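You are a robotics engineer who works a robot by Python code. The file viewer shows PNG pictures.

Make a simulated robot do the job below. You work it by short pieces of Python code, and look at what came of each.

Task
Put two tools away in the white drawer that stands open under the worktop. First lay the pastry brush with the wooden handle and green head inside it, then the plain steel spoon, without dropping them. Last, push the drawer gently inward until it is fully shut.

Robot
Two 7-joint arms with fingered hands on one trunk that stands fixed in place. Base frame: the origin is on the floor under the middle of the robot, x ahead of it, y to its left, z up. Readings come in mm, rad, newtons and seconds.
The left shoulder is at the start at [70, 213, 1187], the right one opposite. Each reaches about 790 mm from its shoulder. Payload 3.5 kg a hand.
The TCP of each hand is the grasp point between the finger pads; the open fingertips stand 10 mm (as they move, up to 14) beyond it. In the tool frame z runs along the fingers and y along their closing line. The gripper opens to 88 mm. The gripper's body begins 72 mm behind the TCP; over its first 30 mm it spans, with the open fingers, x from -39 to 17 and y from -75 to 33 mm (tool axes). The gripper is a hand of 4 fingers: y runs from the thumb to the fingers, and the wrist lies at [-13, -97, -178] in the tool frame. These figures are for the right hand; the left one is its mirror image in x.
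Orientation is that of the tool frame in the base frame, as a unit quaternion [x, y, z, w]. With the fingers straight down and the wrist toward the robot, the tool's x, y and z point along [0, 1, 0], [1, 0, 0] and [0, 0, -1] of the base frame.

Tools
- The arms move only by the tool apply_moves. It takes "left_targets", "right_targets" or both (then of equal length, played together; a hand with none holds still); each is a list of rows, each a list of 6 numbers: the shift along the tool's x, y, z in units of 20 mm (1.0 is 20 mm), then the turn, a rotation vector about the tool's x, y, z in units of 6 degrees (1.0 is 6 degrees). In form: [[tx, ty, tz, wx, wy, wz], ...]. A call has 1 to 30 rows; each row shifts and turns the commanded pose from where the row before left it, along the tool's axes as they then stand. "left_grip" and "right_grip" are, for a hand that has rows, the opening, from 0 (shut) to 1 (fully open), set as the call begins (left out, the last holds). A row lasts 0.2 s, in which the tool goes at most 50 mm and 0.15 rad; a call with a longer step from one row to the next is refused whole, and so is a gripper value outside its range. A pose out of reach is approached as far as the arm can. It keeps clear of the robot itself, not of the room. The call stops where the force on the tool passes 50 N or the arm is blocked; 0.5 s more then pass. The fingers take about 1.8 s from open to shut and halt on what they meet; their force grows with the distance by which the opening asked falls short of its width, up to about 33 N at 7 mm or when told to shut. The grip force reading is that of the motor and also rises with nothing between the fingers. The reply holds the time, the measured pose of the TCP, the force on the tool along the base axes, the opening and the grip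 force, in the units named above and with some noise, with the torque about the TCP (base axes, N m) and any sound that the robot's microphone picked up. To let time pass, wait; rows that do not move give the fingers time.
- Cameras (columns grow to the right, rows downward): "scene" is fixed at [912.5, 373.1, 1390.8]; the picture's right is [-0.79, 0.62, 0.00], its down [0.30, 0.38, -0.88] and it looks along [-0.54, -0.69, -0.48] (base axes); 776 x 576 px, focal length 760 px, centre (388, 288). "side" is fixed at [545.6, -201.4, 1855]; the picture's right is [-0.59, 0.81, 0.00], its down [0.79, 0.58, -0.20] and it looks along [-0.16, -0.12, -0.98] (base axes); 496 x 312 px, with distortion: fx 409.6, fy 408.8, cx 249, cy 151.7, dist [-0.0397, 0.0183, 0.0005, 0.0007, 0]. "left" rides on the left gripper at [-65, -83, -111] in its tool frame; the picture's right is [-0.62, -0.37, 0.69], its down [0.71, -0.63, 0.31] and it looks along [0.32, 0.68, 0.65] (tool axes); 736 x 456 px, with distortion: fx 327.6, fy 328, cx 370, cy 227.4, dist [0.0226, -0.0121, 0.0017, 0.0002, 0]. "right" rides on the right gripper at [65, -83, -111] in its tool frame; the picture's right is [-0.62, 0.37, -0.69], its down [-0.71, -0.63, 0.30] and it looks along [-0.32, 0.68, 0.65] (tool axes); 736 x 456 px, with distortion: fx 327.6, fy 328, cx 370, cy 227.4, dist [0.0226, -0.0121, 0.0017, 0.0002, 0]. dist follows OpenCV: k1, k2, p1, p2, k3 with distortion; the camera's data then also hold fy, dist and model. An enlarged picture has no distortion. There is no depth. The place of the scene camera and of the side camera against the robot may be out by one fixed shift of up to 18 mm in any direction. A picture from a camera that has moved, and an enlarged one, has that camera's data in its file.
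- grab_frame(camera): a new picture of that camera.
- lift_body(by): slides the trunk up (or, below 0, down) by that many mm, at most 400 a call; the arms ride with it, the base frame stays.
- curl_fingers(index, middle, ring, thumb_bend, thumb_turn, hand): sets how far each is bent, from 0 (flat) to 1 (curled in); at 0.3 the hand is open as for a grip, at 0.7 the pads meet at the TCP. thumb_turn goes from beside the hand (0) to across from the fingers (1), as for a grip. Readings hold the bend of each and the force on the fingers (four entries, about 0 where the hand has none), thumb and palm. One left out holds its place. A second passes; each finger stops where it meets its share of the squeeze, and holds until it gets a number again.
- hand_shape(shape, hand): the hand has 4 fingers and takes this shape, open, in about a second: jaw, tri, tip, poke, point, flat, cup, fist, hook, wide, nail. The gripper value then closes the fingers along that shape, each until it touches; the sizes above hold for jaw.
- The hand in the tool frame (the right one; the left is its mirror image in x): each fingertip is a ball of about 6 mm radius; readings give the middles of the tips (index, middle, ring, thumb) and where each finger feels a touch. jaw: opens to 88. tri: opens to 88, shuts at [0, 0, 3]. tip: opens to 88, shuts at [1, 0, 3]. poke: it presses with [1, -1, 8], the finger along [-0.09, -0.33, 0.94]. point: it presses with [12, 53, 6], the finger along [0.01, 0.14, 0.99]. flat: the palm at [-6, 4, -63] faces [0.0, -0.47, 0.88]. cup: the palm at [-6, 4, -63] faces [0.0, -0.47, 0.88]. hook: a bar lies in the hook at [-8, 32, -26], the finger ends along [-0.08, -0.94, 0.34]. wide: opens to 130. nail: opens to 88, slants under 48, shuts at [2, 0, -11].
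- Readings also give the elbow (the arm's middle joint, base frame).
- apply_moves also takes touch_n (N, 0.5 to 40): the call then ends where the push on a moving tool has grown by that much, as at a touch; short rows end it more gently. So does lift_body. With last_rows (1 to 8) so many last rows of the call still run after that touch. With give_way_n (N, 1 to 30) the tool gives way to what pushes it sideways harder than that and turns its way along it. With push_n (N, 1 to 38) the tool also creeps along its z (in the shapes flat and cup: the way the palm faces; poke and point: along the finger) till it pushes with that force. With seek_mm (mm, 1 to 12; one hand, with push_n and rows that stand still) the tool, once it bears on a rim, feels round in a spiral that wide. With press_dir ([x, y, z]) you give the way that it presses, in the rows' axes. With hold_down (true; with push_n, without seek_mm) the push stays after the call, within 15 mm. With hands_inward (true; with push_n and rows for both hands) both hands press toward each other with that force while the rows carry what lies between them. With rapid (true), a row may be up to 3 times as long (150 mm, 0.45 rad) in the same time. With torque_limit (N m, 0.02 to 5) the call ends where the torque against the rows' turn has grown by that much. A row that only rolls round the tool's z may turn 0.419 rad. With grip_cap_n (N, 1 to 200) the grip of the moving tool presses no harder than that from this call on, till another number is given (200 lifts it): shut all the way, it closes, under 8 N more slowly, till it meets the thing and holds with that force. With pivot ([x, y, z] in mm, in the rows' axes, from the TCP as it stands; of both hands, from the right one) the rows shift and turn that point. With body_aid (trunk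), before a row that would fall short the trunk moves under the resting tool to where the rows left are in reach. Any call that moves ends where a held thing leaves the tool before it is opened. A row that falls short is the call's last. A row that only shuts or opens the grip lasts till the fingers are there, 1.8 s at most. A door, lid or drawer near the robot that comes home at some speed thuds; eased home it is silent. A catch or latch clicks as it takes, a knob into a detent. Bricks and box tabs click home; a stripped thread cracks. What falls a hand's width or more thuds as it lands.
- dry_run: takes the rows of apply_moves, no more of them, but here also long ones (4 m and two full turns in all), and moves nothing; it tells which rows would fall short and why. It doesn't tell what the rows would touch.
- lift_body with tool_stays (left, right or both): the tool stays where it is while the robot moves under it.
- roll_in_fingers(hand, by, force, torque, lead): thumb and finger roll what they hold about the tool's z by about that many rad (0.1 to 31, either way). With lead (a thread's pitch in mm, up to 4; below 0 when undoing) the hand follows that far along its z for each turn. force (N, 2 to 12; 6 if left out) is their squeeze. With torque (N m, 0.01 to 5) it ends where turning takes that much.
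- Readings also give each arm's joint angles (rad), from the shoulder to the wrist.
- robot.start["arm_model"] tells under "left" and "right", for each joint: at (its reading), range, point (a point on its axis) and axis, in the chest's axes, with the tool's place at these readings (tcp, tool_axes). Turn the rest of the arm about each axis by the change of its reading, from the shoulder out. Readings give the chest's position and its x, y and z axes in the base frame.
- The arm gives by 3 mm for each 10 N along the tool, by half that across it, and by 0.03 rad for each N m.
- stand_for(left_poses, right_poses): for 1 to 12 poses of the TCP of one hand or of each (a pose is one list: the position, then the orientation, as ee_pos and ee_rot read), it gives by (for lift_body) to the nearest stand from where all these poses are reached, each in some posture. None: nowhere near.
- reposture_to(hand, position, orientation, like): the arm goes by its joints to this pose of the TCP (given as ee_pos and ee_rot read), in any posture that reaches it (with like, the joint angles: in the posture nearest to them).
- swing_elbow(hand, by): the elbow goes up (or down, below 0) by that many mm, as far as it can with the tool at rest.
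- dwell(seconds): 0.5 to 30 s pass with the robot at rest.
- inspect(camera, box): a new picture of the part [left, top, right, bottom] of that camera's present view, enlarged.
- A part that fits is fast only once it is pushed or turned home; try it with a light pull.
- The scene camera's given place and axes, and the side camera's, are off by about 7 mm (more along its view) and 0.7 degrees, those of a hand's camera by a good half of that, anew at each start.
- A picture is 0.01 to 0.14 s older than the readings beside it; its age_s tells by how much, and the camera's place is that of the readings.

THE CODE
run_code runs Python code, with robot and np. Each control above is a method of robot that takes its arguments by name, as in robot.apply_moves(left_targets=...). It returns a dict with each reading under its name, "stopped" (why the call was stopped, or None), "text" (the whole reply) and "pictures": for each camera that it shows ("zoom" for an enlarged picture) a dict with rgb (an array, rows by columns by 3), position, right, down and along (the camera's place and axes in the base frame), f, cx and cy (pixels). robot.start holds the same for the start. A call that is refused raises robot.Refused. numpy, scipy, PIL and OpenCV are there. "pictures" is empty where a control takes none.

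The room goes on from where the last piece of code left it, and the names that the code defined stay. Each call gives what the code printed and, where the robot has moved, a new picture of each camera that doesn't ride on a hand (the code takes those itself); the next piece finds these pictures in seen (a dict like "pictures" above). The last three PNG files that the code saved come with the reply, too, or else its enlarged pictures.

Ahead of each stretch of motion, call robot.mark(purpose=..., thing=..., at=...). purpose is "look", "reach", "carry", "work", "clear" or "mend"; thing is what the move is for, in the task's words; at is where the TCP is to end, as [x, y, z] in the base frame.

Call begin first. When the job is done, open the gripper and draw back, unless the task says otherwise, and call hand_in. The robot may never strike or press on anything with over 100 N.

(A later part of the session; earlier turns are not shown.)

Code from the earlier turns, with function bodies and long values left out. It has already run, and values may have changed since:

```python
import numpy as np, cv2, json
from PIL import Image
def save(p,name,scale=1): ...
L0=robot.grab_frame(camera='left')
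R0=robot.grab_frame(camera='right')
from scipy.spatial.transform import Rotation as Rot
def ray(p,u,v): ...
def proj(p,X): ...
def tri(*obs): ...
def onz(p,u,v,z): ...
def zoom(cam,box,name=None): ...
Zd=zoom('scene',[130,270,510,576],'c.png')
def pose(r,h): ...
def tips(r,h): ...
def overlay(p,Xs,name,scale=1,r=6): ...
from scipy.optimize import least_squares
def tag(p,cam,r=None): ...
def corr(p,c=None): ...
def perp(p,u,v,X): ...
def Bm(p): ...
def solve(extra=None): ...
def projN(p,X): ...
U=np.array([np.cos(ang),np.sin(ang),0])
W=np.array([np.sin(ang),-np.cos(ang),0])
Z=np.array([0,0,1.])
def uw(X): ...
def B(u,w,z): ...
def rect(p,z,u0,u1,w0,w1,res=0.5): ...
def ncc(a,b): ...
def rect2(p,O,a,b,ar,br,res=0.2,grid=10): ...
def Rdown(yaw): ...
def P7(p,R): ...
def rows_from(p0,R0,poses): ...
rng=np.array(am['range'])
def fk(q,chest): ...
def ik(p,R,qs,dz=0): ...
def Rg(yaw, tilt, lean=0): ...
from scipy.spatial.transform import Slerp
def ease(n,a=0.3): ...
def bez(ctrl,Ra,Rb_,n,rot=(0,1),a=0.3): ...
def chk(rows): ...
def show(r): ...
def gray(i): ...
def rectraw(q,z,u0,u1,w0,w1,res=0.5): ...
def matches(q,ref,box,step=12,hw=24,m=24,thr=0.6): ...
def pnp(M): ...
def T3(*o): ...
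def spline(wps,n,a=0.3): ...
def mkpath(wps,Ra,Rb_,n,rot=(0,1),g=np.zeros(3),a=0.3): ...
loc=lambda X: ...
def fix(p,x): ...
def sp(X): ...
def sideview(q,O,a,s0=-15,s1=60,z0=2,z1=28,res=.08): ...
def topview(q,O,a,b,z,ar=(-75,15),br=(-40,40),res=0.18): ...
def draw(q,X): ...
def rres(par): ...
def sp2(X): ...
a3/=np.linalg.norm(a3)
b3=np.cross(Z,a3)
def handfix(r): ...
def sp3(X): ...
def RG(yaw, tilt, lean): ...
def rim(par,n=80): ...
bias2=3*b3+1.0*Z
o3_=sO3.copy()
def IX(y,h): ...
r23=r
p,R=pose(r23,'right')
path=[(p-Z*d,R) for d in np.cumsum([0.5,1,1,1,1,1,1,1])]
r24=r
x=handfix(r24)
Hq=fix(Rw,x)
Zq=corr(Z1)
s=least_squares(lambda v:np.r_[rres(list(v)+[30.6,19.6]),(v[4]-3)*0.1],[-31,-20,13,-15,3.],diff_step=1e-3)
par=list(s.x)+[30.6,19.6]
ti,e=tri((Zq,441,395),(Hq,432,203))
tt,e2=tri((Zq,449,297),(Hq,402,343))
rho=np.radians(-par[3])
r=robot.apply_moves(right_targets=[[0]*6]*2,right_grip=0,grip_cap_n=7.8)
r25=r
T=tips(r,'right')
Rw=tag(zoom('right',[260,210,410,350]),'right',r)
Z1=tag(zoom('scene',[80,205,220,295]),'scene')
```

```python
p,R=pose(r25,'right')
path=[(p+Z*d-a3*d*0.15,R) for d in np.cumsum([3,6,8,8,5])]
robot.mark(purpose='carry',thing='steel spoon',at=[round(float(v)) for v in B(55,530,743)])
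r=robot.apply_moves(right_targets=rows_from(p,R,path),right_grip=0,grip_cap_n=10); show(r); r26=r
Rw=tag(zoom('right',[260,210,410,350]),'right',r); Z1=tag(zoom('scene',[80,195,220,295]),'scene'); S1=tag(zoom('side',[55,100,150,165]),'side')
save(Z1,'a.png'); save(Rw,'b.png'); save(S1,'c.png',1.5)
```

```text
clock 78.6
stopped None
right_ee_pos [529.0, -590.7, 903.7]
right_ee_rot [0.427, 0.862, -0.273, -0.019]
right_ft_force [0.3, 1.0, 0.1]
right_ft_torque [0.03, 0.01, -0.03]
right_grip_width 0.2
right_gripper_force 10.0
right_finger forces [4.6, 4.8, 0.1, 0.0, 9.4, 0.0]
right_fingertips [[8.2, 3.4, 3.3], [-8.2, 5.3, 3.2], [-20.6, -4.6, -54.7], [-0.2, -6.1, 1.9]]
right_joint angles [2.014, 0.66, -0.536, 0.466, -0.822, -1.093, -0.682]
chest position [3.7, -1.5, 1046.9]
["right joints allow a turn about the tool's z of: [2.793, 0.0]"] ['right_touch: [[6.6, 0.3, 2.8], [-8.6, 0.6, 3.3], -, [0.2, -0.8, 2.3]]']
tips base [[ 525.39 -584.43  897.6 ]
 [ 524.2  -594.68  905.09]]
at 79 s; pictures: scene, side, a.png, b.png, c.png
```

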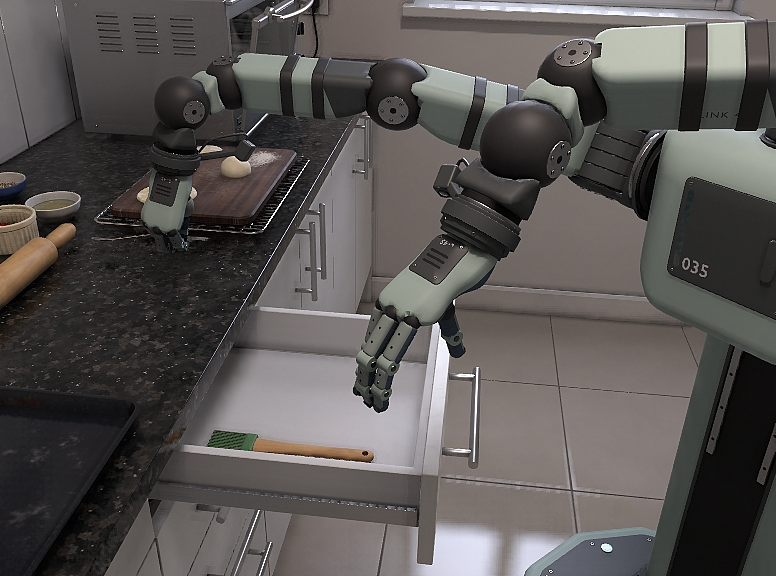

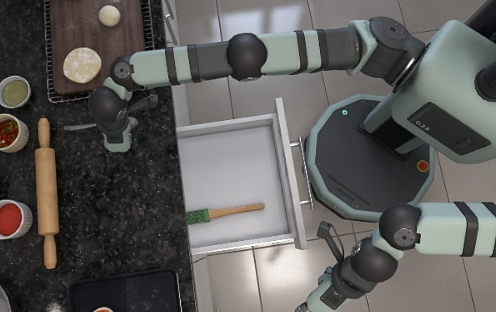

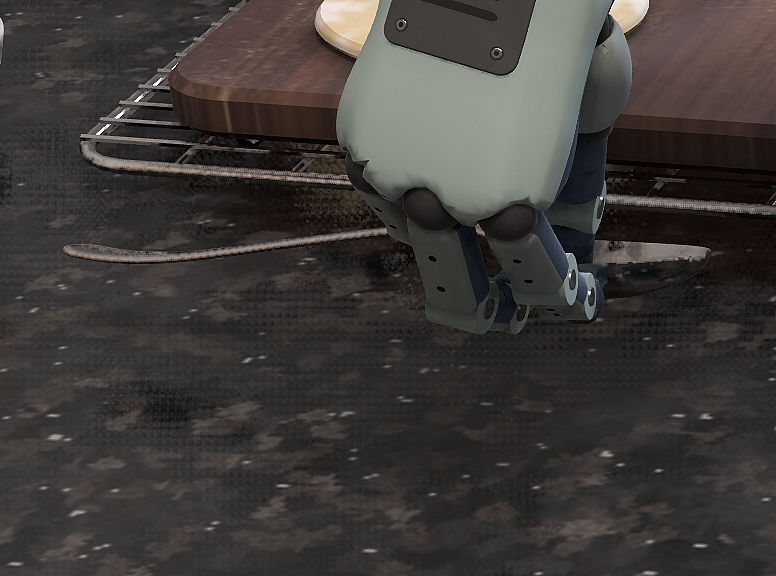

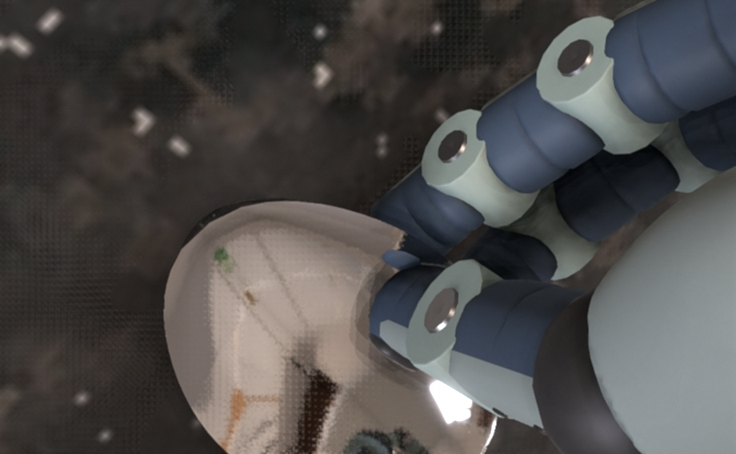

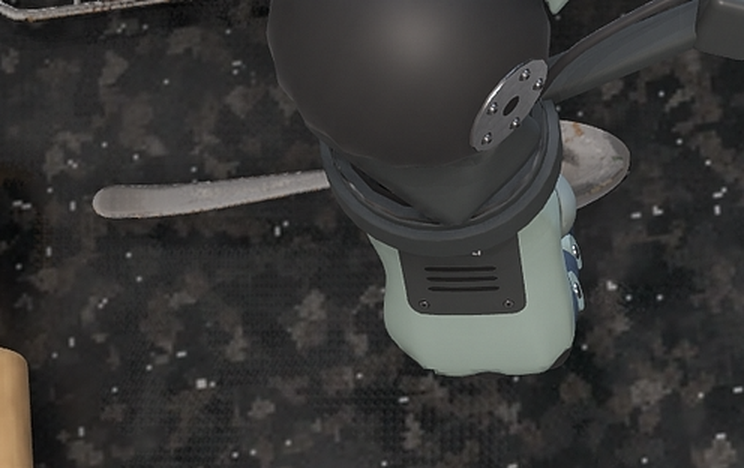

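```python
Zq=corr(Z1); Sq=corr(S1)
eE,e=tri((Zq,63,249),(Sq,93/1.5,203/1.5)); eT,e2=tri((Zq,712,249),(Sq,630/1.5,160/1.5)); print(sp3(eE),e,sp3(eT),e2,np.linalg.norm(eE-eT))
p,R=pose(r26,'right'); loc=lambda X:R.T@(X-bias2-p)
ax=eE-eT; print('yaw',np.degrees(np.arctan2(ax[1],ax[0])))
lE,lT=loc(eE),loc(eT)
bb_=o3_-33*a3-21*b3+Z*27; lB=loc(bb_)   # bottom of the bowl
dyaw=-44.8-np.degrees(np.arctan2(ax[1],ax[0])); print(dyaw)
Rpl2=Rot.from_rotvec(Z*np.radians(dyaw)).as_matrix()@R
Rpl2=Rot.from_rotvec(-U*np.radians(2.0)).as_matrix()@Rpl2
print('rel to TCP: end',uw(Rpl2@lE),'tip',uw(Rpl2@lT),'bottom',uw(Rpl2@lB),'cam',uw(Rpl2@[73,-100,-127]),'wrist',uw(Rpl2@[-13,-97,-178]),'index',uw(Rpl2@[7,4,3]))
path=mkpath([p,p+Z*22-W*45+U*12,B(35,570,935),B(58,502,885),B(62,506,822),B(62,528,775)],R,Rpl2,20,rot=(0.08,0.7))
np.set_printoptions(precision=0)
for q,Q in path: print(uw(q),'end',uw(q+Q@lE),'tip',uw(q+Q@lT),'cam',uw(q+Q@[73,-100,-127]))
np.set_printoptions(precision=2)
rows=rows_from(p,R,path); chk(rows)
print(robot.dry_run(right_targets=rows+rows_from(*path[-1],[(B(62,535,738),Rpl2)]))['text'])
```

```text
[121.54  -6.21  23.53] [0.1, 0.1] [-67.31 -26.35  46.53] [0.6, 0.6] 191.3093850980359
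yaw -50.64435758509102
5.844357585091025
rel to TCP: end [-18.89 156.34 -14.02] tip [-18.89 -34.27   2.33] bottom [-17.2    1.07 -15.97] cam [ -25.54 -108.01  138.35] wrist [  3.75 -34.94 200.07] index [ 1.87 -5.76 -6.1 ]
[-46. 789. 905.] end [-80. 942. 885.] tip [-61. 753. 908.] cam [ -61.  684. 1047.]
[-44. 782. 909.] end [-79. 935. 889.] tip [-59. 746. 912.] cam [ -59.  677. 1051.]
[-41. 771. 914.] end [-76. 924. 895.] tip [-56. 735. 918.] cam [ -56.  665. 1057.]
[-37. 754. 922.] end [-71. 907. 903.] tip [-52. 718. 926.] cam [ -52.  649. 1064.]
[-30. 733. 931.] end [-63. 886. 912.] tip [-46. 697. 935.] cam [ -46.  627. 1073.]
[-20. 706. 940.] end [-51. 860. 921.] tip [-36. 670. 943.] cam [ -37.  600. 1081.]
[ -8. 676. 945.] end [-38. 831. 928.] tip [-25. 641. 949.] cam [ -27.  570. 1086.]
[  4. 647. 947.] end [-23. 802. 930.] tip [-13. 612. 950.] cam [ -15.  540. 1088.]
[ 17. 617. 946.] end [ -9. 772. 929.] tip [ -1. 582. 949.] cam [  -4.  510. 1086.]
[ 29. 588. 940.] end [  5. 743. 924.] tip [ 11. 553. 943.] cam [   6.  480. 1080.]
[ 39. 558. 931.] end [ 17. 714. 916.] tip [ 21. 524. 933.] cam [  16.  451. 1070.]
[ 48. 531. 917.] end [ 28. 687. 903.] tip [ 30. 496. 920.] cam [  24.  423. 1056.]
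[ 56. 508. 896.] end [ 37. 664. 882.] tip [ 37. 474. 898.] cam [  30.  400. 1034.]
[ 60. 498. 866.] end [ 41. 655. 852.] tip [ 41. 464. 868.] cam [  35.  390. 1004.]
[ 62. 502. 837.] end [ 43. 658. 823.] tip [ 43. 467. 839.] cam [ 36. 394. 975.]
[ 62. 509. 814.] end [ 43. 665. 800.] tip [ 43. 475. 816.] cam [ 37. 401. 952.]
[ 62. 517. 796.] end [ 43. 673. 782.] tip [ 43. 482. 799.] cam [ 37. 409. 935.]
[ 62. 523. 784.] end [ 43. 679. 770.] tip [ 43. 489. 787.] cam [ 37. 415. 923.]
[ 62. 527. 777.] end [ 43. 683. 763.] tip [ 43. 492. 780.] cam [ 36. 419. 916.]
[ 62. 528. 775.] end [ 43. 684. 761.] tip [ 43. 494. 777.] cam [ 36. 420. 913.]
rows 20 max mm 32.3 max rad 0.012
every row is in reach
right fingertips at the last pose, as now bent (base frame): [[422.0, -328.0, 731.0], [434.0, -339.0, 734.0], [449.0, -322.0, 790.0], [422.0, -338.0, 738.0]]
at 79 s; pictures: scene, side
```

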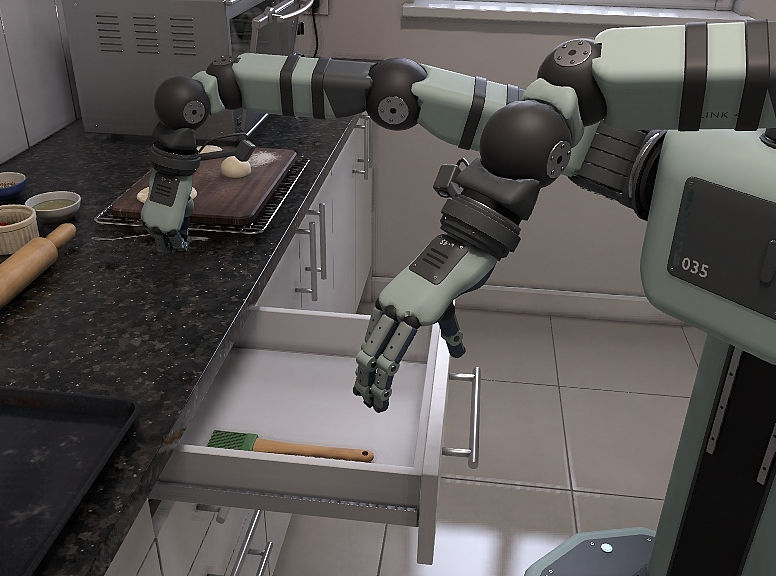

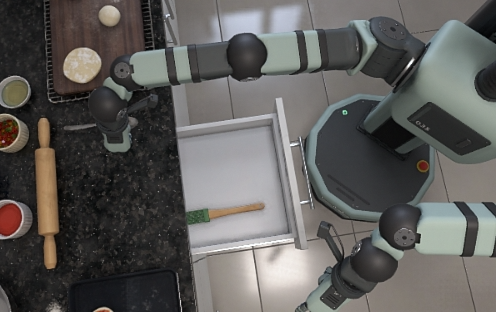

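```python
robot.mark(purpose='carry',thing='steel spoon',at=[round(float(v)) for v in B(62,535,743)])
r=robot.apply_moves(right_targets=rows); show(r); r27=r; print(path[-1][0], r['right_elbow'])
Z1=tag(zoom('scene',[150,280,470,520]),'scene'); S1=tag(zoom('side',[160,110,330,260]),'side'); H=tag(robot.grab_frame(camera='right')['pictures']['right'],'right',r)
save(Z1,'a.png');save(S1,'b.png',1.5);save(H,'c.png')
```

```text
clock 84.3
stopped None
right_ee_pos [419.8, -329.9, 774.8]
right_ee_rot [0.389, 0.877, -0.281, 0.009]
right_ft_force [-0.2, 0.0, -0.3]
right_ft_torque [0.05, 0.01, -0.01]
right_grip_width 0.2
right_gripper_force 10.7
right_finger forces [4.4, 4.4, 0.0, 0.1, 8.9, 0.1]
right_fingertips [[8.2, 3.4, 3.3], [-8.2, 5.3, 3.2], [-20.6, -4.6, -54.7], [0.4, -5.1, 2.9]]
right_joint angles [2.353, -0.063, -0.412, 2.093, -0.309, -0.031, -0.972]
chest position [3.4, -1.3, 1046.9]
["right joints allow a turn about the tool's z of: [0.698, -2.967]"] ['right_touch: [[7.5, -0.2, 2.9], [-8.1, 1.2, 2.6], -, [0.1, -1.0, 2.3]]']
tips base [[ 415.75 -324.16  768.45]
 [ 415.43 -333.83  774.74]]
[ 418.34 -328.05  775.  ] [297.0, -204.5, 1234.3]
at 84 s; pictures: scene, side, a.png, b.png, c.png
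```

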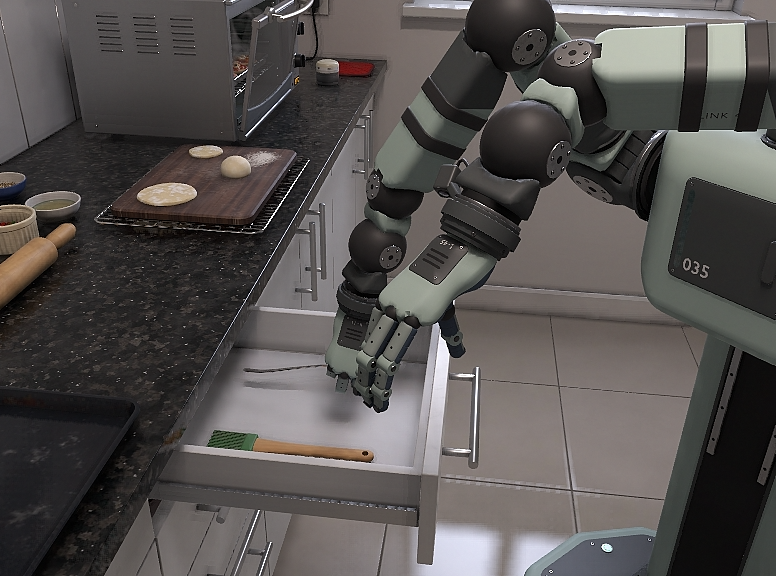

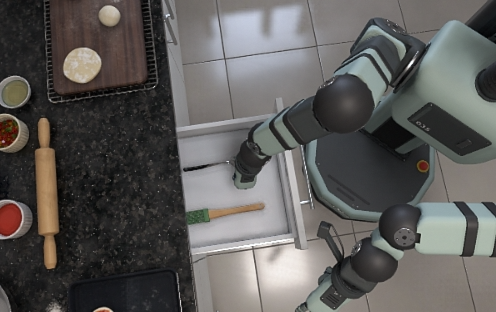

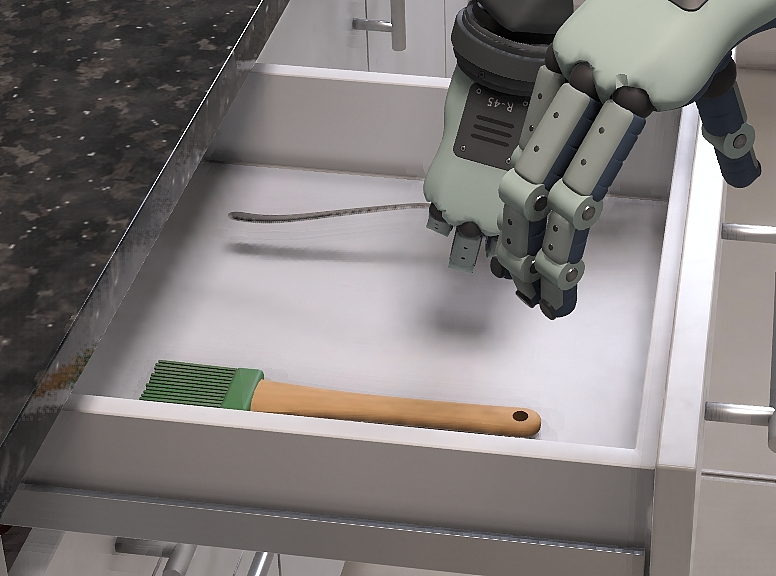

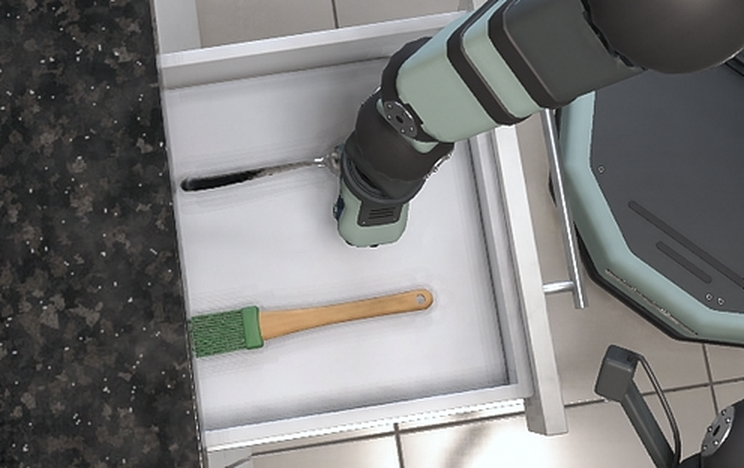

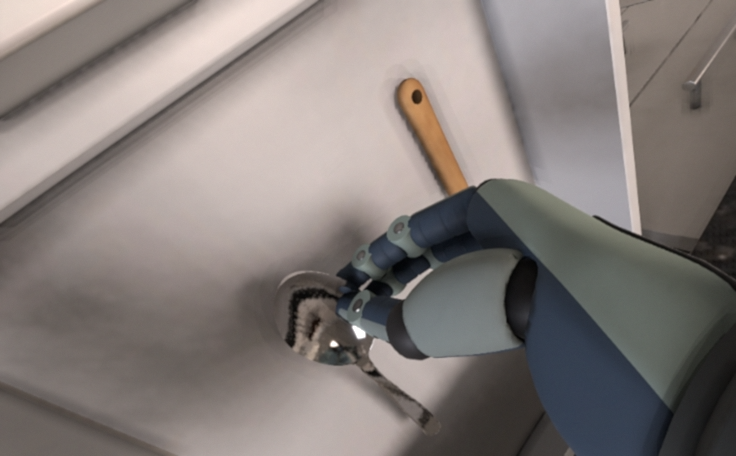

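```python
eE,e=tri((corr(Z1),229,215),(corr(S1),181/1.5,186/1.5)); p,R=pose(r27,'right'); print(uw(eE),e,uw(p))
sag=np.degrees(np.arctan2((p[2]-11)-eE[2],156)); print('sag',sag)
lev=float(np.clip(sag-1,0,5))
dzs=np.cumsum([4,5,5,5,4,2.5]+[1.2]*11)
path=[(p-Z*d+W*5*min(1,d/14),Rot.from_rotvec(-U*np.radians(lev*min(1,d/19))).as_matrix()@R) for d in dzs]
r=robot.apply_moves(right_targets=rows_from(p,R,path),touch_n=2.0); show(r); r28=r
Z1=tag(zoom('scene',[220,330,400,440]),'scene'); H=tag(zoom('right',[240,220,480,456]),'right',r)
save(Z1,'a.png');save(H,'c.png')
```

```text
[ 45.9  684.13 758.59] [0.0, 0.0] [ 61.72 530.34 774.8 ]
sag 1.9111917991055087
clock 88.0
stopped stopped in row 16 (right hand): the force on the tool changed by as much as was asked; the commanded pose now lies on the row's line, as far along as the tool got
right_ee_pos [424.4, -331.8, 738.9]
right_ee_rot [0.39, 0.876, -0.283, 0.017]
right_ft_force [0.9, 0.3, 0.6]
right_ft_torque [0.01, -0.02, 0.01]
right_grip_width 0.2
right_gripper_force 10.0
right_finger forces [4.5, 5.0, 0.0, 0.0, 9.7, 0.0]
right_fingertips [[8.2, 3.4, 3.3], [-8.2, 5.3, 3.2], [-20.6, -4.6, -54.7], [0.4, -5.1, 2.9]]
right_joint angles [2.238, -0.042, -0.391, 2.044, -0.29, 0.054, -0.96]
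chest position [3.4, -1.2, 1046.9]
["right joints allow a turn about the tool's z of: [0.873, -2.967]", "stopped in row 16 (right hand): the force on the tool changed by as much as was asked; the commanded pose now lies on the row's line, as far along as the tool got"] ['right_touch: [[7.5, 0.5, 1.4], [-7.4, 1.0, 2.8], -, [0.5, -1.7, 3.8]]']
tips base [[ 420.43 -326.13  732.44]
 [ 420.03 -335.74  738.83]]
at 88 s; pictures: scene, side, a.png, c.png
```

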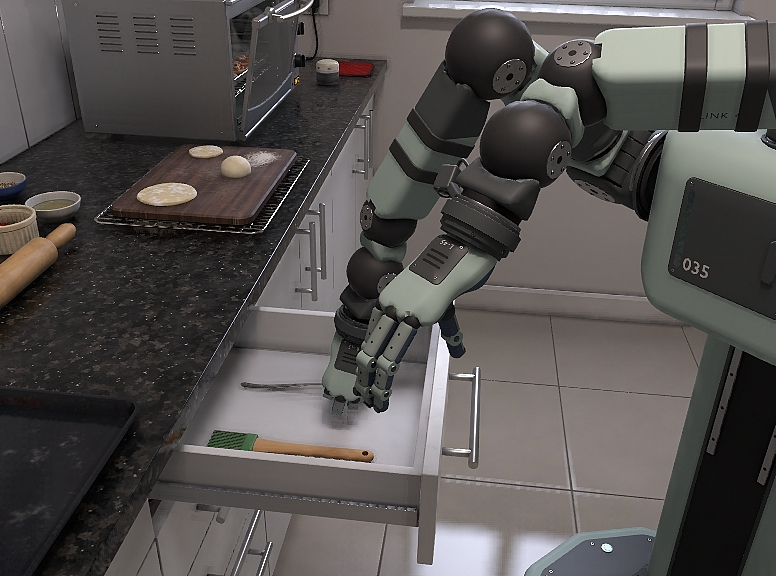

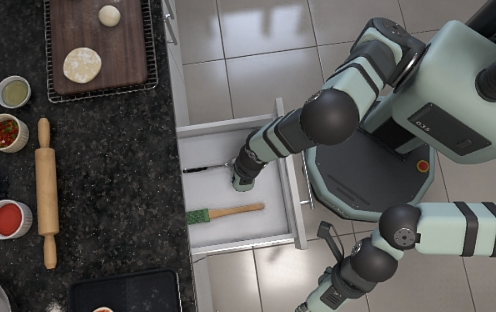

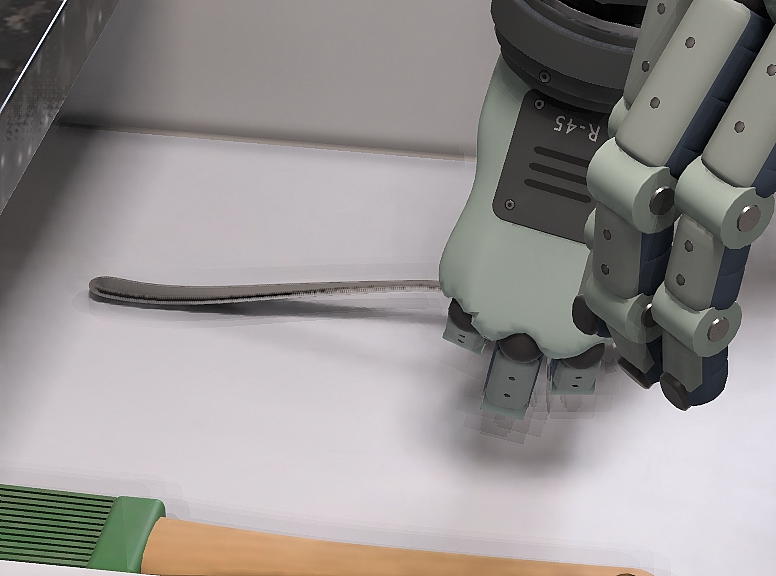

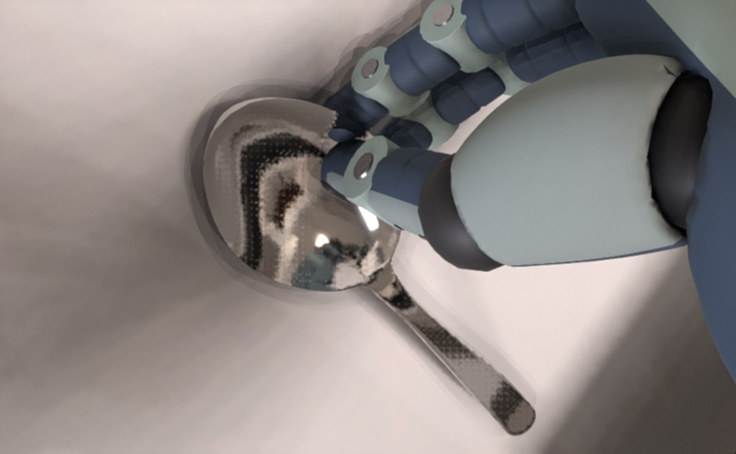

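```python
p,R=pose(r28,'right')
robot.mark(purpose='clear',thing='steel spoon',at=[round(float(v)) for v in p+Z*145])
r=robot.apply_moves(right_targets=rows_from(p,R,[(p+Z*1.5,R),(p+Z*4+U*1,R),(p+Z*5.5+U*2,R)]),right_grip=24/88); show(r); r29=r
H=tag(zoom('right',[240,220,480,456]),'right',r); save(H,'c.png')
qn=np.array(r['right_joint angles'])
ft=np.array([0,49,3.])
for dz in (0,-140):
  for u_ in (30,100):
    for psi,beta in ((-45,50),(-25,50),(-25,40),(-10,45)):
        Rp=Rg(psi,0,-beta); out=[]
        q=np.array([0.8,0.6,-0.3,2.0,0,0,0.])
        for w_ in (370,540,700):
            q,e,js=ik(B(u_,w_,792)-Rp@ft,Rp,q,dz); out.append((np.round(q,1).tolist(),round(e),np.round(js[3]).tolist()))
        print(dz,u_,psi,beta,out[0],out[2])
```

```text
clock 89.1
stopped None
right_ee_pos [427.2, -330.9, 745.8]
right_ee_rot [0.39, 0.876, -0.283, 0.016]
right_ft_force [-1.2, 0.0, -0.3]
right_ft_torque [-0.01, 0.0, 0.0]
right_grip_width 13.2
right_gripper_force 0.1
right_finger forces [0.1, 0.0, 0.0, 0.0, 0.0, 0.0]
right_fingertips [[7.9, 12.0, 3.1], [-8.1, 12.3, 4.0], [-20.7, -5.0, -53.4], [-0.1, -12.6, 2.0]]
right_joint angles [2.253, -0.047, -0.391, 2.047, -0.29, 0.04, -0.956]
chest position [3.4, -1.2, 1046.9]
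["right joints allow a turn about the tool's z of: [0.698, -2.967]"] []
tips base [[ 429.42 -320.72  735.43]
 [ 418.16 -338.73  750.24]]
0 30 -45 50 ([0.9, 0.5, 0.7, 1.7, -0.0, 2.0, -0.3], 138, [267.0, -335.0, 1003.0]) ([1.2, 0.7, 0.6, 1.4, 0.0, 1.6, -0.3], 0, [285.0, -385.0, 1078.0])
0 30 -25 50 ([1.1, 0.3, 0.3, 1.9, -0.0, 2.0, -0.1], 123, [306.0, -300.0, 1031.0]) ([1.3, 0.5, -0.0, 1.4, -0.0, 1.6, 0.1], 0, [317.0, -344.0, 1088.0])
0 30 -25 40 ([1.2, 0.4, 0.3, 2.1, 0.0, 2.0, -0.2], 93, [314.0, -313.0, 1052.0]) ([1.4, 0.4, -0.2, 1.6, -0.1, 1.5, 0.2], 0, [333.0, -337.0, 1126.0])
0 30 -10 45 ([1.2, 0.2, 0.1, 2.0, 0.0, 2.0, 0.0], 103, [329.0, -257.0, 1050.0]) ([1.2, 0.3, -0.5, 1.4, -0.1, 1.6, 0.5], 0, [328.0, -304.0, 1073.0])
0 100 -45 50 ([1.3, -0.4, 0.1, 1.6, 1.5, 0.4, 1.8], 171, [318.0, -95.0, 1077.0]) ([1.0, -0.2, -0.4, 1.0, 1.2, 0.4, 1.5], 0, [305.0, -164.0, 1014.0])
0 100 -25 50 ([1.1, 0.3, 0.5, 1.8, -0.0, 2.0, -0.3], 103, [311.0, -275.0, 1026.0]) ([1.3, 0.4, 0.1, 1.3, -0.0, 1.5, -0.1], 0, [324.0, -331.0, 1091.0])
0 100 -25 40 ([1.1, 0.3, 0.5, 2.0, -0.0, 2.0, -0.3], 75, [316.0, -297.0, 1045.0]) ([1.5, 0.5, 0.1, 1.5, -0.1, 1.4, -0.1], 0, [332.0, -340.0, 1131.0])
0 100 -10 45 ([1.2, 0.1, 0.2, 2.0, 0.0, 2.0, -0.1], 76, [334.0, -245.0, 1057.0]) ([1.3, 0.2, -0.4, 1.4, -0.1, 1.5, 0.3], 0, [341.0, -288.0, 1092.0])
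-140 30 -45 50 ([2.0, -0.4, 0.6, 2.5, 1.5, 0.0, 2.0], 171, [323.0, -84.0, 1132.0]) ([1.5, -0.2, -0.4, 1.8, 1.3, 0.6, 1.9], 0, [355.0, -157.0, 988.0])
-140 30 -25 50 ([0.8, 1.1, 1.5, 2.5, 1.1, 2.0, -0.2], 146, [188.0, -463.0, 940.0]) ([1.8, 0.4, -0.3, 1.9, -0.0, 1.7, 0.2], 0, [342.0, -325.0, 1083.0])
-140 30 -25 40 ([1.1, 1.0, 1.1, 2.5, 0.8, 2.0, -0.2], 120, [219.0, -453.0, 955.0]) ([1.9, 0.2, -0.4, 2.0, 0.3, 1.5, 0.6], 0, [351.0, -288.0, 1108.0])
-140 30 -10 45 ([1.0, 1.0, 1.3, 2.5, 1.3, 2.0, 0.0], 125, [208.0, -455.0, 944.0]) ([1.6, 0.0, -0.8, 1.9, -0.0, 1.7, 0.8], 0, [364.0, -247.0, 1023.0])
-140 100 -45 50 ([2.1, -0.4, 0.6, 2.4, 1.5, 0.1, 1.8], 165, [311.0, -82.0, 1158.0]) ([1.6, -0.2, -0.2, 1.6, 1.3, 0.6, 1.6], 0, [358.0, -149.0, 1014.0])
-140 100 -25 50 ([1.7, 0.5, 0.4, 2.5, 0.0, 2.0, -0.4], 129, [333.0, -351.0, 1052.0]) ([1.8, 0.4, -0.1, 1.9, -0.0, 1.6, -0.1], 0, [335.0, -339.0, 1091.0])
-140 100 -25 40 ([1.0, 0.9, 1.3, 2.5, 0.7, 2.0, -0.5], 100, [237.0, -432.0, 936.0]) ([2.0, 0.4, -0.1, 2.0, 0.4, 1.3, 0.3], 0, [335.0, -320.0, 1127.0])
-140 100 -10 45 ([0.8, 0.9, 1.5, 2.5, 1.2, 2.0, -0.2], 94, [219.0, -431.0, 912.0]) ([1.7, 0.0, -0.5, 1.9, 0.4, 1.6, 0.9], 0, [366.0, -234.0, 1059.0])
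at 89 s; pictures: scene, side, c.png
```

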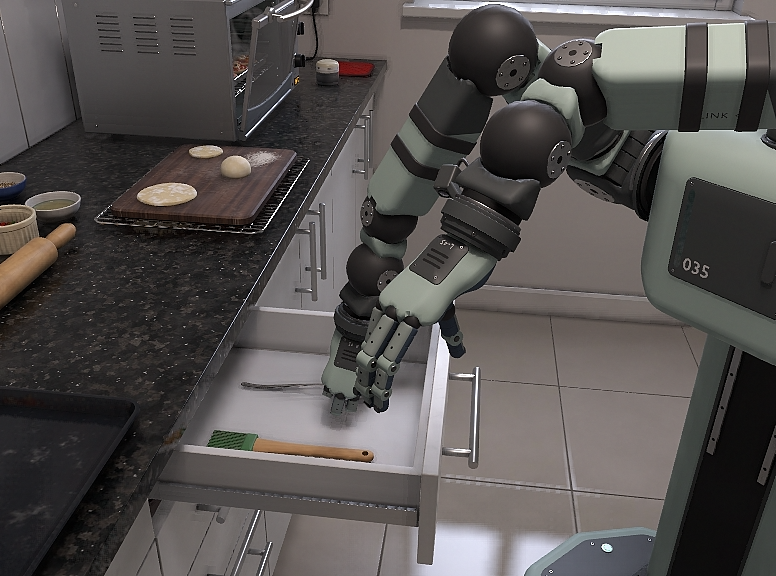

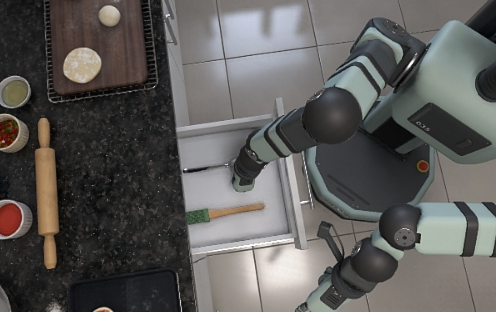

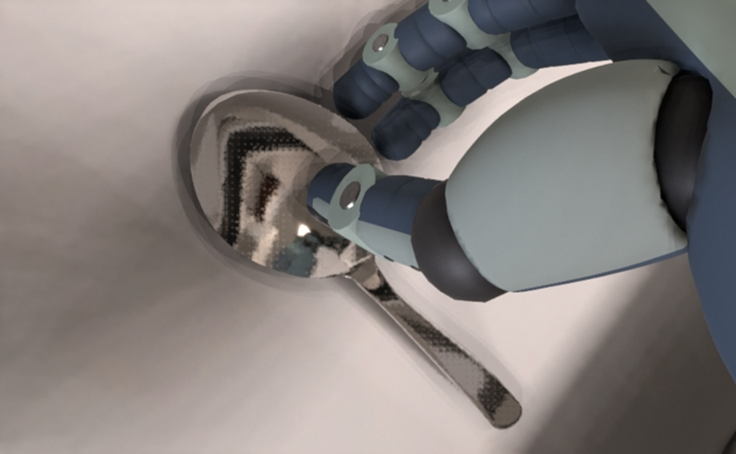

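```python
def marg(q): return float(np.min(np.minimum(q-rng[:,0],rng[:,1]-q)))
fb=np.array([0,20,-5.])
for dz in (0,-140):
  for u_ in (100,160):
    for psi,tl_,ln in ((-45,0,0),(-45,0,20),(-20,0,0),(-20,0,15),(0,0,0),(0,0,15),(20,10,10),(45,20,15),(45,35,0),(45,45,20)):
        Rp=Rg(psi,tl_,ln); out=[]
        q=qn.copy()
        for w_ in (335,500,660):
            q,e,js=ik(B(u_,w_,760)-Rp@fb,Rp,q,dz); out.append((np.round(q,1).tolist(),round(e),round(marg(q),2)))
        print(dz,u_,(psi,tl_,ln),out[0],out[1][1:],out[2][1:])
sc=corr(Zd); print('cabinet face corner under the drawer',[uw(onz(sc,66,431,z)) for z in (700,720,740)])
```

```text
0 100 (-45, 0, 0) ([1.5, -0.4, 0.5, 2.1, 1.3, 0.5, 1.8], 0, 0.0) (0, 0.39) (0, 0.59)
0 100 (-45, 0, 20) ([1.9, -0.3, 0.2, 2.2, 0.5, 0.5, 1.4], 0, 0.08) (0, 0.44) (0, 0.64)
0 100 (-20, 0, 0) ([1.2, 0.5, 0.4, 2.3, -0.9, 1.7, -1.2], 0, 0.23) (0, 0.47) (0, 0.98)
0 100 (-20, 0, 15) ([1.8, -0.3, 0.2, 2.3, 0.5, 0.7, 1.0], 0, 0.08) (0, 0.47) (0, 0.68)
0 100 (0, 0, 0) ([1.5, 0.3, 0.2, 2.3, -0.6, 1.4, -0.9], 0, 0.18) (0, 0.48) (0, 0.94)
0 100 (0, 0, 15) ([1.8, -0.2, 0.1, 2.3, 0.3, 0.9, 0.3], 0, 0.2) (0, 0.56) (0, 0.77)
0 100 (20, 10, 10) ([1.7, -0.2, 0.2, 2.3, 0.5, 1.1, 0.2], 0, 0.18) (0, 0.52) (0, 0.77)
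0 100 (45, 20, 15) ([1.7, -0.2, 0.2, 2.3, 0.4, 1.1, -0.3], 0, 0.18) (0, 0.52) (0, 0.75)
0 100 (45, 35, 0) ([1.5, -0.2, -0.0, 2.3, -0.2, 1.7, -1.0], 0, 0.22) (0, 0.0) (0, 0.37)
0 100 (45, 45, 20) ([1.4, -0.4, 0.4, 2.1, 1.5, 0.8, 0.4], 37, 0.0) (0, 0.2) (0, 0.33)
0 160 (-45, 0, 0) ([1.6, -0.4, 0.6, 2.0, 1.2, 0.3, 1.6], 0, 0.0) (0, 0.35) (0, 0.55)
0 160 (-45, 0, 20) ([1.9, -0.3, 0.3, 2.1, 0.5, 0.3, 1.3], 0, 0.08) (0, 0.4) (0, 0.59)
0 160 (-20, 0, 0) ([1.6, -0.4, 0.4, 2.1, 1.2, 0.7, 1.4], 0, 0.0) (0, 0.32) (0, 0.54)
0 160 (-20, 0, 15) ([1.9, -0.3, 0.3, 2.1, 0.5, 0.5, 1.0], 0, 0.07) (0, 0.42) (0, 0.63)
0 160 (0, 0, 0) ([1.6, -0.3, 0.4, 2.2, 1.0, 1.0, 1.0], 0, 0.12) (0, 0.35) (0, 0.58)
0 160 (0, 0, 15) ([1.9, -0.2, 0.2, 2.2, 0.3, 0.7, 0.4], 0, 0.17) (0, 0.5) (0, 0.7)
0 160 (20, 10, 10) ([1.8, -0.3, 0.3, 2.2, 0.5, 0.8, 0.2], 0, 0.11) (0, 0.46) (0, 0.67)
0 160 (45, 20, 15) ([1.8, -0.3, 0.2, 2.2, 0.4, 0.9, -0.3], 0, 0.07) (0, 0.43) (0, 0.65)
0 160 (45, 35, 0) ([1.5, 0.1, 0.2, 2.2, -0.3, 1.5, -1.4], 0, 0.31) (0, 0.56) (0, 0.72)
0 160 (45, 45, 20) ([1.5, -0.4, 0.5, 2.0, 1.5, 0.7, 0.2], 19, 0.0) (0, 0.26) (0, 0.43)
-140 100 (-45, 0, 0) ([2.2, -0.4, 0.8, 2.5, 1.1, 0.1, 1.8], 13, 0.0) (0, 0.21) (0, 0.72)
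-140 100 (-45, 0, 20) ([2.5, -0.4, 0.3, 2.5, 0.1, 0.2, 1.3], 11, 0.0) (0, 0.34) (0, 0.59)
-140 100 (-20, 0, 0) ([2.1, -0.4, 0.7, 2.5, 1.1, 0.5, 1.5], 48, 0.0) (0, 0.13) (0, 0.68)
-140 100 (-20, 0, 15) ([2.5, -0.4, 0.3, 2.5, 0.2, 0.4, 0.9], 31, 0.0) (0, 0.26) (0, 0.66)
-140 100 (0, 0, 0) ([2.2, -0.4, 0.3, 2.5, 0.4, 0.9, 0.7], 64, 0.0) (0, 0.15) (0, 0.72)
-140 100 (0, 0, 15) ([2.4, -0.3, 0.1, 2.5, -0.0, 0.4, 0.3], 36, 0.0) (0, 0.29) (0, 0.74)
-140 100 (20, 10, 10) ([2.4, -0.4, 0.1, 2.5, 0.0, 0.6, -0.0], 48, 0.0) (0, 0.22) (0, 0.74)
-140 100 (45, 20, 15) ([2.4, -0.3, 0.1, 2.5, 0.0, 0.6, -0.5], 48, 0.0) (0, 0.22) (0, 0.75)
-140 100 (45, 35, 0) ([1.8, 0.2, 0.2, 2.5, -0.2, 1.6, -1.4], 67, 0.0) (0, 0.12) (0, 0.7)
-140 100 (45, 45, 20) ([2.0, -0.4, 0.8, 2.5, 1.5, 0.4, 0.4], 40, 0.0) (0, 0.11) (0, 0.59)
-140 160 (-45, 0, 0) ([2.2, -0.4, 0.8, 2.4, 1.0, 0.0, 1.7], 0, 0.0) (0, 0.39) (0, 0.61)
-140 160 (-45, 0, 20) ([2.5, -0.4, 0.4, 2.4, 0.3, 0.0, 1.3], 0, 0.04) (0, 0.36) (0, 0.55)
-140 160 (-20, 0, 0) ([2.2, -0.4, 0.7, 2.5, 1.0, 0.4, 1.4], 2, 0.0) (0, 0.27) (0, 0.78)
-140 160 (-20, 0, 15) ([2.5, -0.4, 0.4, 2.5, 0.2, 0.3, 0.9], 0, 0.0) (0, 0.39) (0, 0.61)
-140 160 (0, 0, 0) ([2.3, -0.4, 0.5, 2.5, 0.6, 0.7, 0.9], 21, 0.0) (0, 0.26) (0, 0.79)
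-140 160 (0, 0, 15) ([2.5, -0.3, 0.3, 2.5, 0.1, 0.4, 0.4], 0, 0.02) (0, 0.42) (0, 0.66)
-140 160 (20, 10, 10) ([2.5, -0.4, 0.3, 2.5, 0.2, 0.6, 0.2], 5, 0.0) (0, 0.35) (0, 0.68)
-140 160 (45, 20, 15) ([2.5, -0.4, 0.3, 2.5, 0.1, 0.6, -0.3], 5, 0.0) (0, 0.35) (0, 0.68)
-140 160 (45, 35, 0) ([1.9, -0.4, 0.6, 2.5, 1.5, 1.0, 0.6], 32, 0.0) (38, 0.0) (0, 0.14)
-140 160 (45, 45, 20) ([2.0, -0.4, 0.8, 2.4, 1.5, 0.4, 0.3], 12, 0.0) (0, 0.27) (0, 0.72)
cabinet face corner under the drawer [array([246.9 , 747.88, 700.  ]), array([266.08, 737.21, 720.  ]), array([285.26, 726.54, 740.  ])]
at 89 s; pictures: none, as the robot has not moved
```

```python
Lq=corr(L0['pictures']['left']); Rq=corr(R0['pictures']['right'])
X,e=tri((Lq,775/1.5,260/1.5),(Rq,340/1.5,43/1.5)); print('neighbour bar end',uw(X),e)
X,e=tri((Lq,817/1.5,303/1.5),(Rq,302/1.5,110/1.5)); print('2nd bar end',uw(X),e)
X,e=tri((Lq,759/1.5,236/1.5),(Rq,365/1.5,45/1.5)); print('post foot',uw(X),e)
X,e=tri((Lq,802/1.5,280/1.5),(Rq,326/1.5,109/1.5)); print('2nd post foot',uw(X),e)
p,R=pose(r29,'right')
robot.mark(purpose='clear',thing='steel spoon',at=[round(float(v)) for v in p+Z*180])
r=robot.lift_body(by=180); show(r); r30=r
S1=tag(zoom('side',[160,110,330,260]),'side'); Z1=tag(zoom('scene',[150,280,470,520]),'scene'); save(Z1,'a.png'); save(S1,'b.png',1.5)
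```

```text
neighbour bar end [470.46 676.49 768.99] [1.7, 1.7]
2nd bar end [471.53 677.56 635.28] [1.8, 1.8]
post foot [491.55 711.54 765.81] [1.1, 1.1]
2nd post foot [491.6  712.73 632.98] [1.3, 1.3]
clock 91.8
stopped None
right_ee_pos [425.1, -331.8, 925.0]
right_ee_rot [0.391, 0.876, -0.282, 0.016]
right_ft_force [-0.3, 0.9, -0.9]
right_ft_torque [0.04, -0.02, -0.03]
right_grip_width 24.5
right_gripper_force 0.0
right_finger forces [0.0, 0.0, 0.0, 0.1, 0.0, 0.0]
right_fingertips [[6.7, 18.3, 2.5], [-7.0, 17.5, 3.1], [-20.7, -6.4, -46.1], [0.7, -18.9, 1.5]]
right_joint angles [2.26, -0.051, -0.398, 2.049, -0.298, 0.035, -0.958]
chest position [4.7, -2.0, 1223.8]
[] []
tips base [[ 432.67 -318.74  912.42]
 [ 411.21 -342.2   932.67]]
at 92 s; pictures: scene, side, a.png, b.png
```

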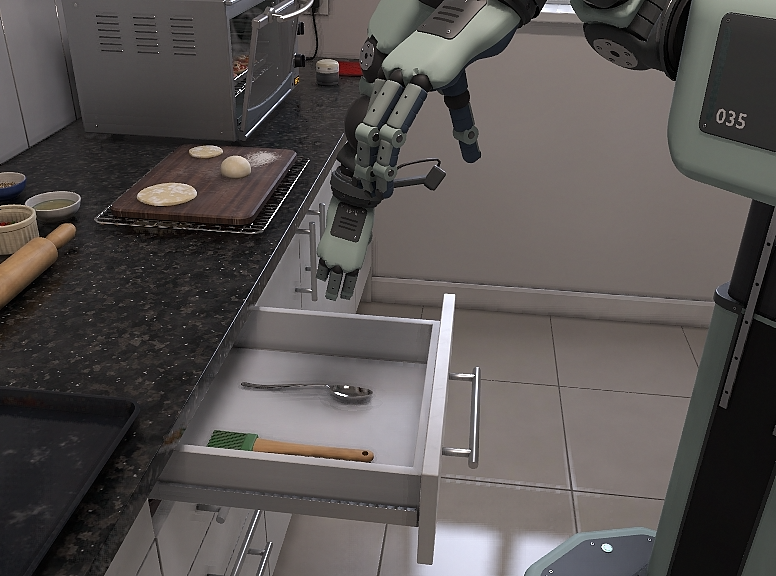

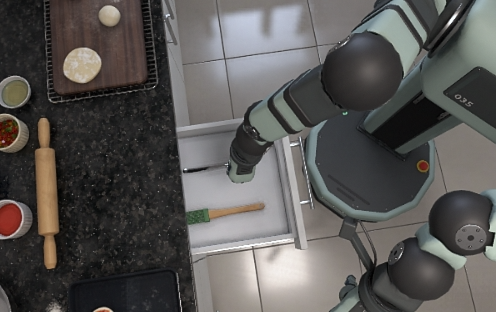

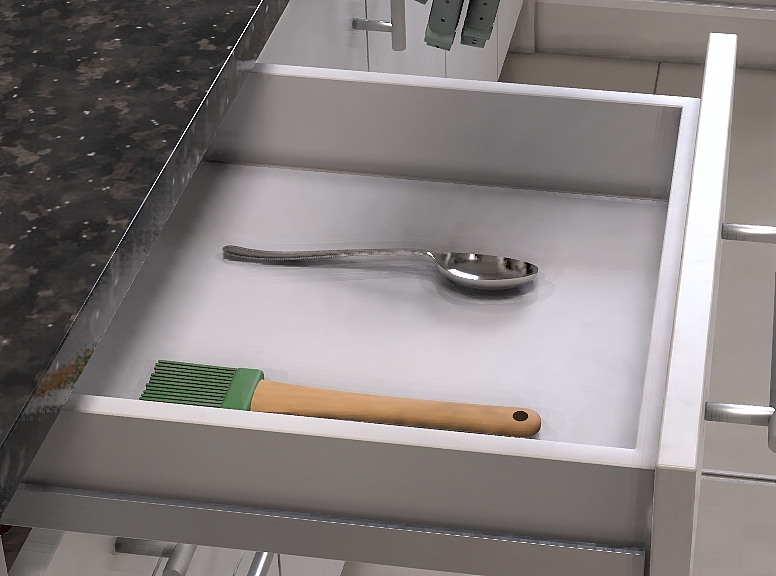

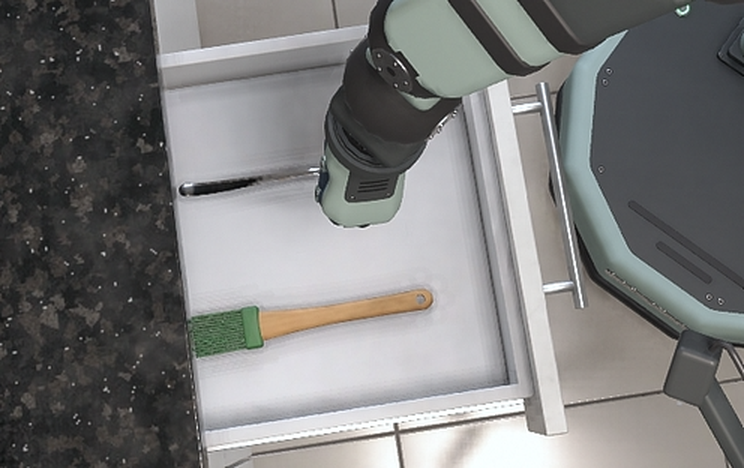

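```python
p,R=pose(r30,'right')
for psi,ln in ((-32,5),(-25,8),(-20,12),(-38,0)):
    Rp=Rg(psi,0,ln)
    path=mkpath([p,B(75,420,920),B(88,310,868),B(92,276,800),B(92,275,750)],R,Rp,17,rot=(0,0.9),a=0.25)
    push=[(B(92,w_,750),Rp) for w_ in np.linspace(305,625,11)]
    rows=rows_from(p,R,path); chk(rows)
    print(psi,ln,robot.dry_run(right_targets=rows+rows_from(*path[-1],push))['text'].split('\n')[0])
    q=np.array(r30['right_joint angles']); ms=[]
    for X,Q in path+push:
        q,e,js=ik(X,Q,q,38); ms.append((round(marg(q),2),round(e)))
    print(ms[::2])
```

```text
rows 17 max mm 28.8 max rad 0.12
-32 5 right hand would fall short: row 9, 10 (row 9: joint 4 at its end (1 is at the shoulder); short by 29.0 mm and 0.122 rad; another posture of the arm reaches the last pose; with body_aid the robot looks for a place from which the rows are in reach)
[(0.38, 0), (0.36, 0), (0.18, 0), (0.04, 0), (0.0, 6), (0.0, 0), (0.0, 0), (0.01, 0), (0.04, 0), (0.24, 0), (0.44, 0), (0.58, 0), (0.67, 0), (0.73, 0)]
rows 17 max mm 28.8 max rad 0.11
-25 8 right hand would fall short: row 9 (row 9: joint 4 at its end (1 is at the shoulder); short by 19.0 mm and 0.07 rad; another posture of the arm reaches the last pose; with body_aid the robot looks for a place from which the rows are in reach)
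[(0.38, 0), (0.36, 0), (0.19, 0), (0.05, 0), (0.0, 5), (0.0, 0), (0.0, 0), (0.07, 0), (0.11, 0), (0.34, 0), (0.48, 0), (0.6, 0), (0.71, 0), (0.77, 0)]
rows 17 max mm 28.8 max rad 0.102
-20 12 every row is in reach
[(0.38, 0), (0.37, 0), (0.21, 0), (0.07, 0), (0.0, 1), (0.03, 0), (0.1, 0), (0.18, 0), (0.24, 0), (0.41, 0), (0.48, 0), (0.62, 0), (0.8, 0), (0.84, 0)]
rows 17 max mm 28.8 max rad 0.13
-38 0 right hand would fall short: row 8, 9 (row 8: joint 4 at its end (1 is at the shoulder); short by 10.0 mm and 0.052 rad; another posture of the arm reaches the last pose; with body_aid the robot looks for a place from which the rows are in reach)
[(0.38, 0), (0.35, 0), (0.17, 0), (0.02, 0), (0.0, 8), (0.0, 0), (0.0, 11), (0.0, 9), (0.0, 6), (0.13, 0), (0.32, 0), (0.48, 0), (0.58, 0), (0.66, 0)]
at 92 s; pictures: scene, side
```

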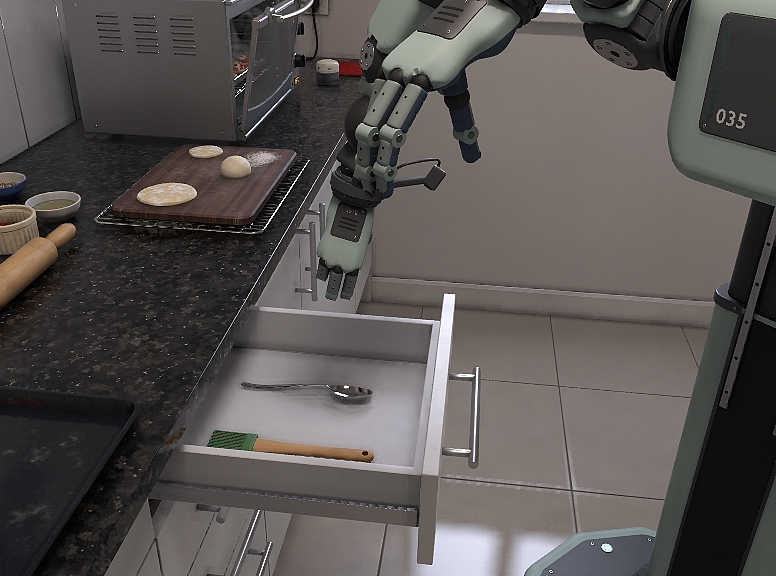

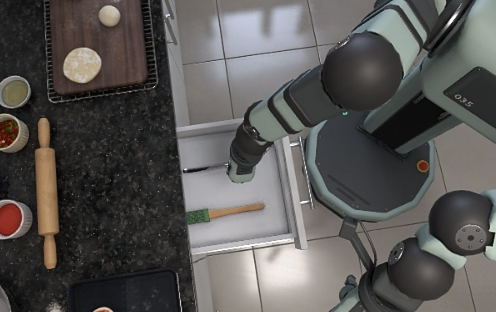

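```python
cp=np.array([-10,59,-20.])
Rp0=Rg(-22,0,13); Rp1=Rg(-35,0,2)
uC=120
st=B(uC,338,763)-Rp0@cp; print(uw(st))
su=uw(st)
path=mkpath([p,B(85,430,900),B(su[0]-5,318,866),B(su[0],su[1]+2,808),st],R,Rp0,16,rot=(0,0.85),a=0.25)
hp=np.array([[7,49,3],[-8,46,4],[-8,55,-28],[7,53,-30],[0,-50,2],[0,-20,2],[-30,25,-25],[73,-100,-127]],float)
def clear(X):
    u_,w_,z_=uw(X)
    dp=np.hypot(max(399-w_,0,w_-428),max(z_-828,0)); db=np.hypot(w_-360,z_-762)-6
    return min(dp,db)-7
print([int(min(clear(q+Q@h_) for h_ in hp)) for q,Q in path])
slp=Slerp([0,1],Rot.from_matrix([Rp0,Rp1]))
def pushpose(w_):
    Q=slp(np.clip((w_-370)/220,0,1)).as_matrix(); return (B(uC,w_,763)-Q@cp,Q)
push=[pushpose(w_) for w_ in np.linspace(360,690,12)]
rows=rows_from(p,R,path); chk(rows)
print(robot.dry_run(right_targets=rows+rows_from(*path[-1],push))['text'].split('\n')[0])
q=np.array(r30['right_joint angles']); ms=[]
for X,Q in path+push:
    q,e,js=ik(X,Q,q,38); ms.append((round(marg(q),2),round(e)))
print(ms)
```

```text
[105.2  276.98 756.78]
[117, 109, 95, 76, 57, 43, 39, 35, 34, 41, 49, 39, 29, 22, 15, 13]
rows 16 max mm 29.4 max rad 0.118
every row is in reach
[(0.38, 0), (0.39, 0), (0.39, 0), (0.32, 0), (0.25, 0), (0.19, 0), (0.13, 0), (0.08, 0), (0.06, 0), (0.06, 0), (0.1, 0), (0.12, 0), (0.15, 0), (0.19, 0), (0.23, 0), (0.25, 0), (0.34, 0), (0.42, 0), (0.46, 0), (0.51, 0), (0.56, 0), (0.63, 0), (0.67, 0), (0.7, 0), (0.72, 0), (0.75, 0), (0.77, 0), (0.79, 0)]
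at 92 s; pictures: scene, side
```

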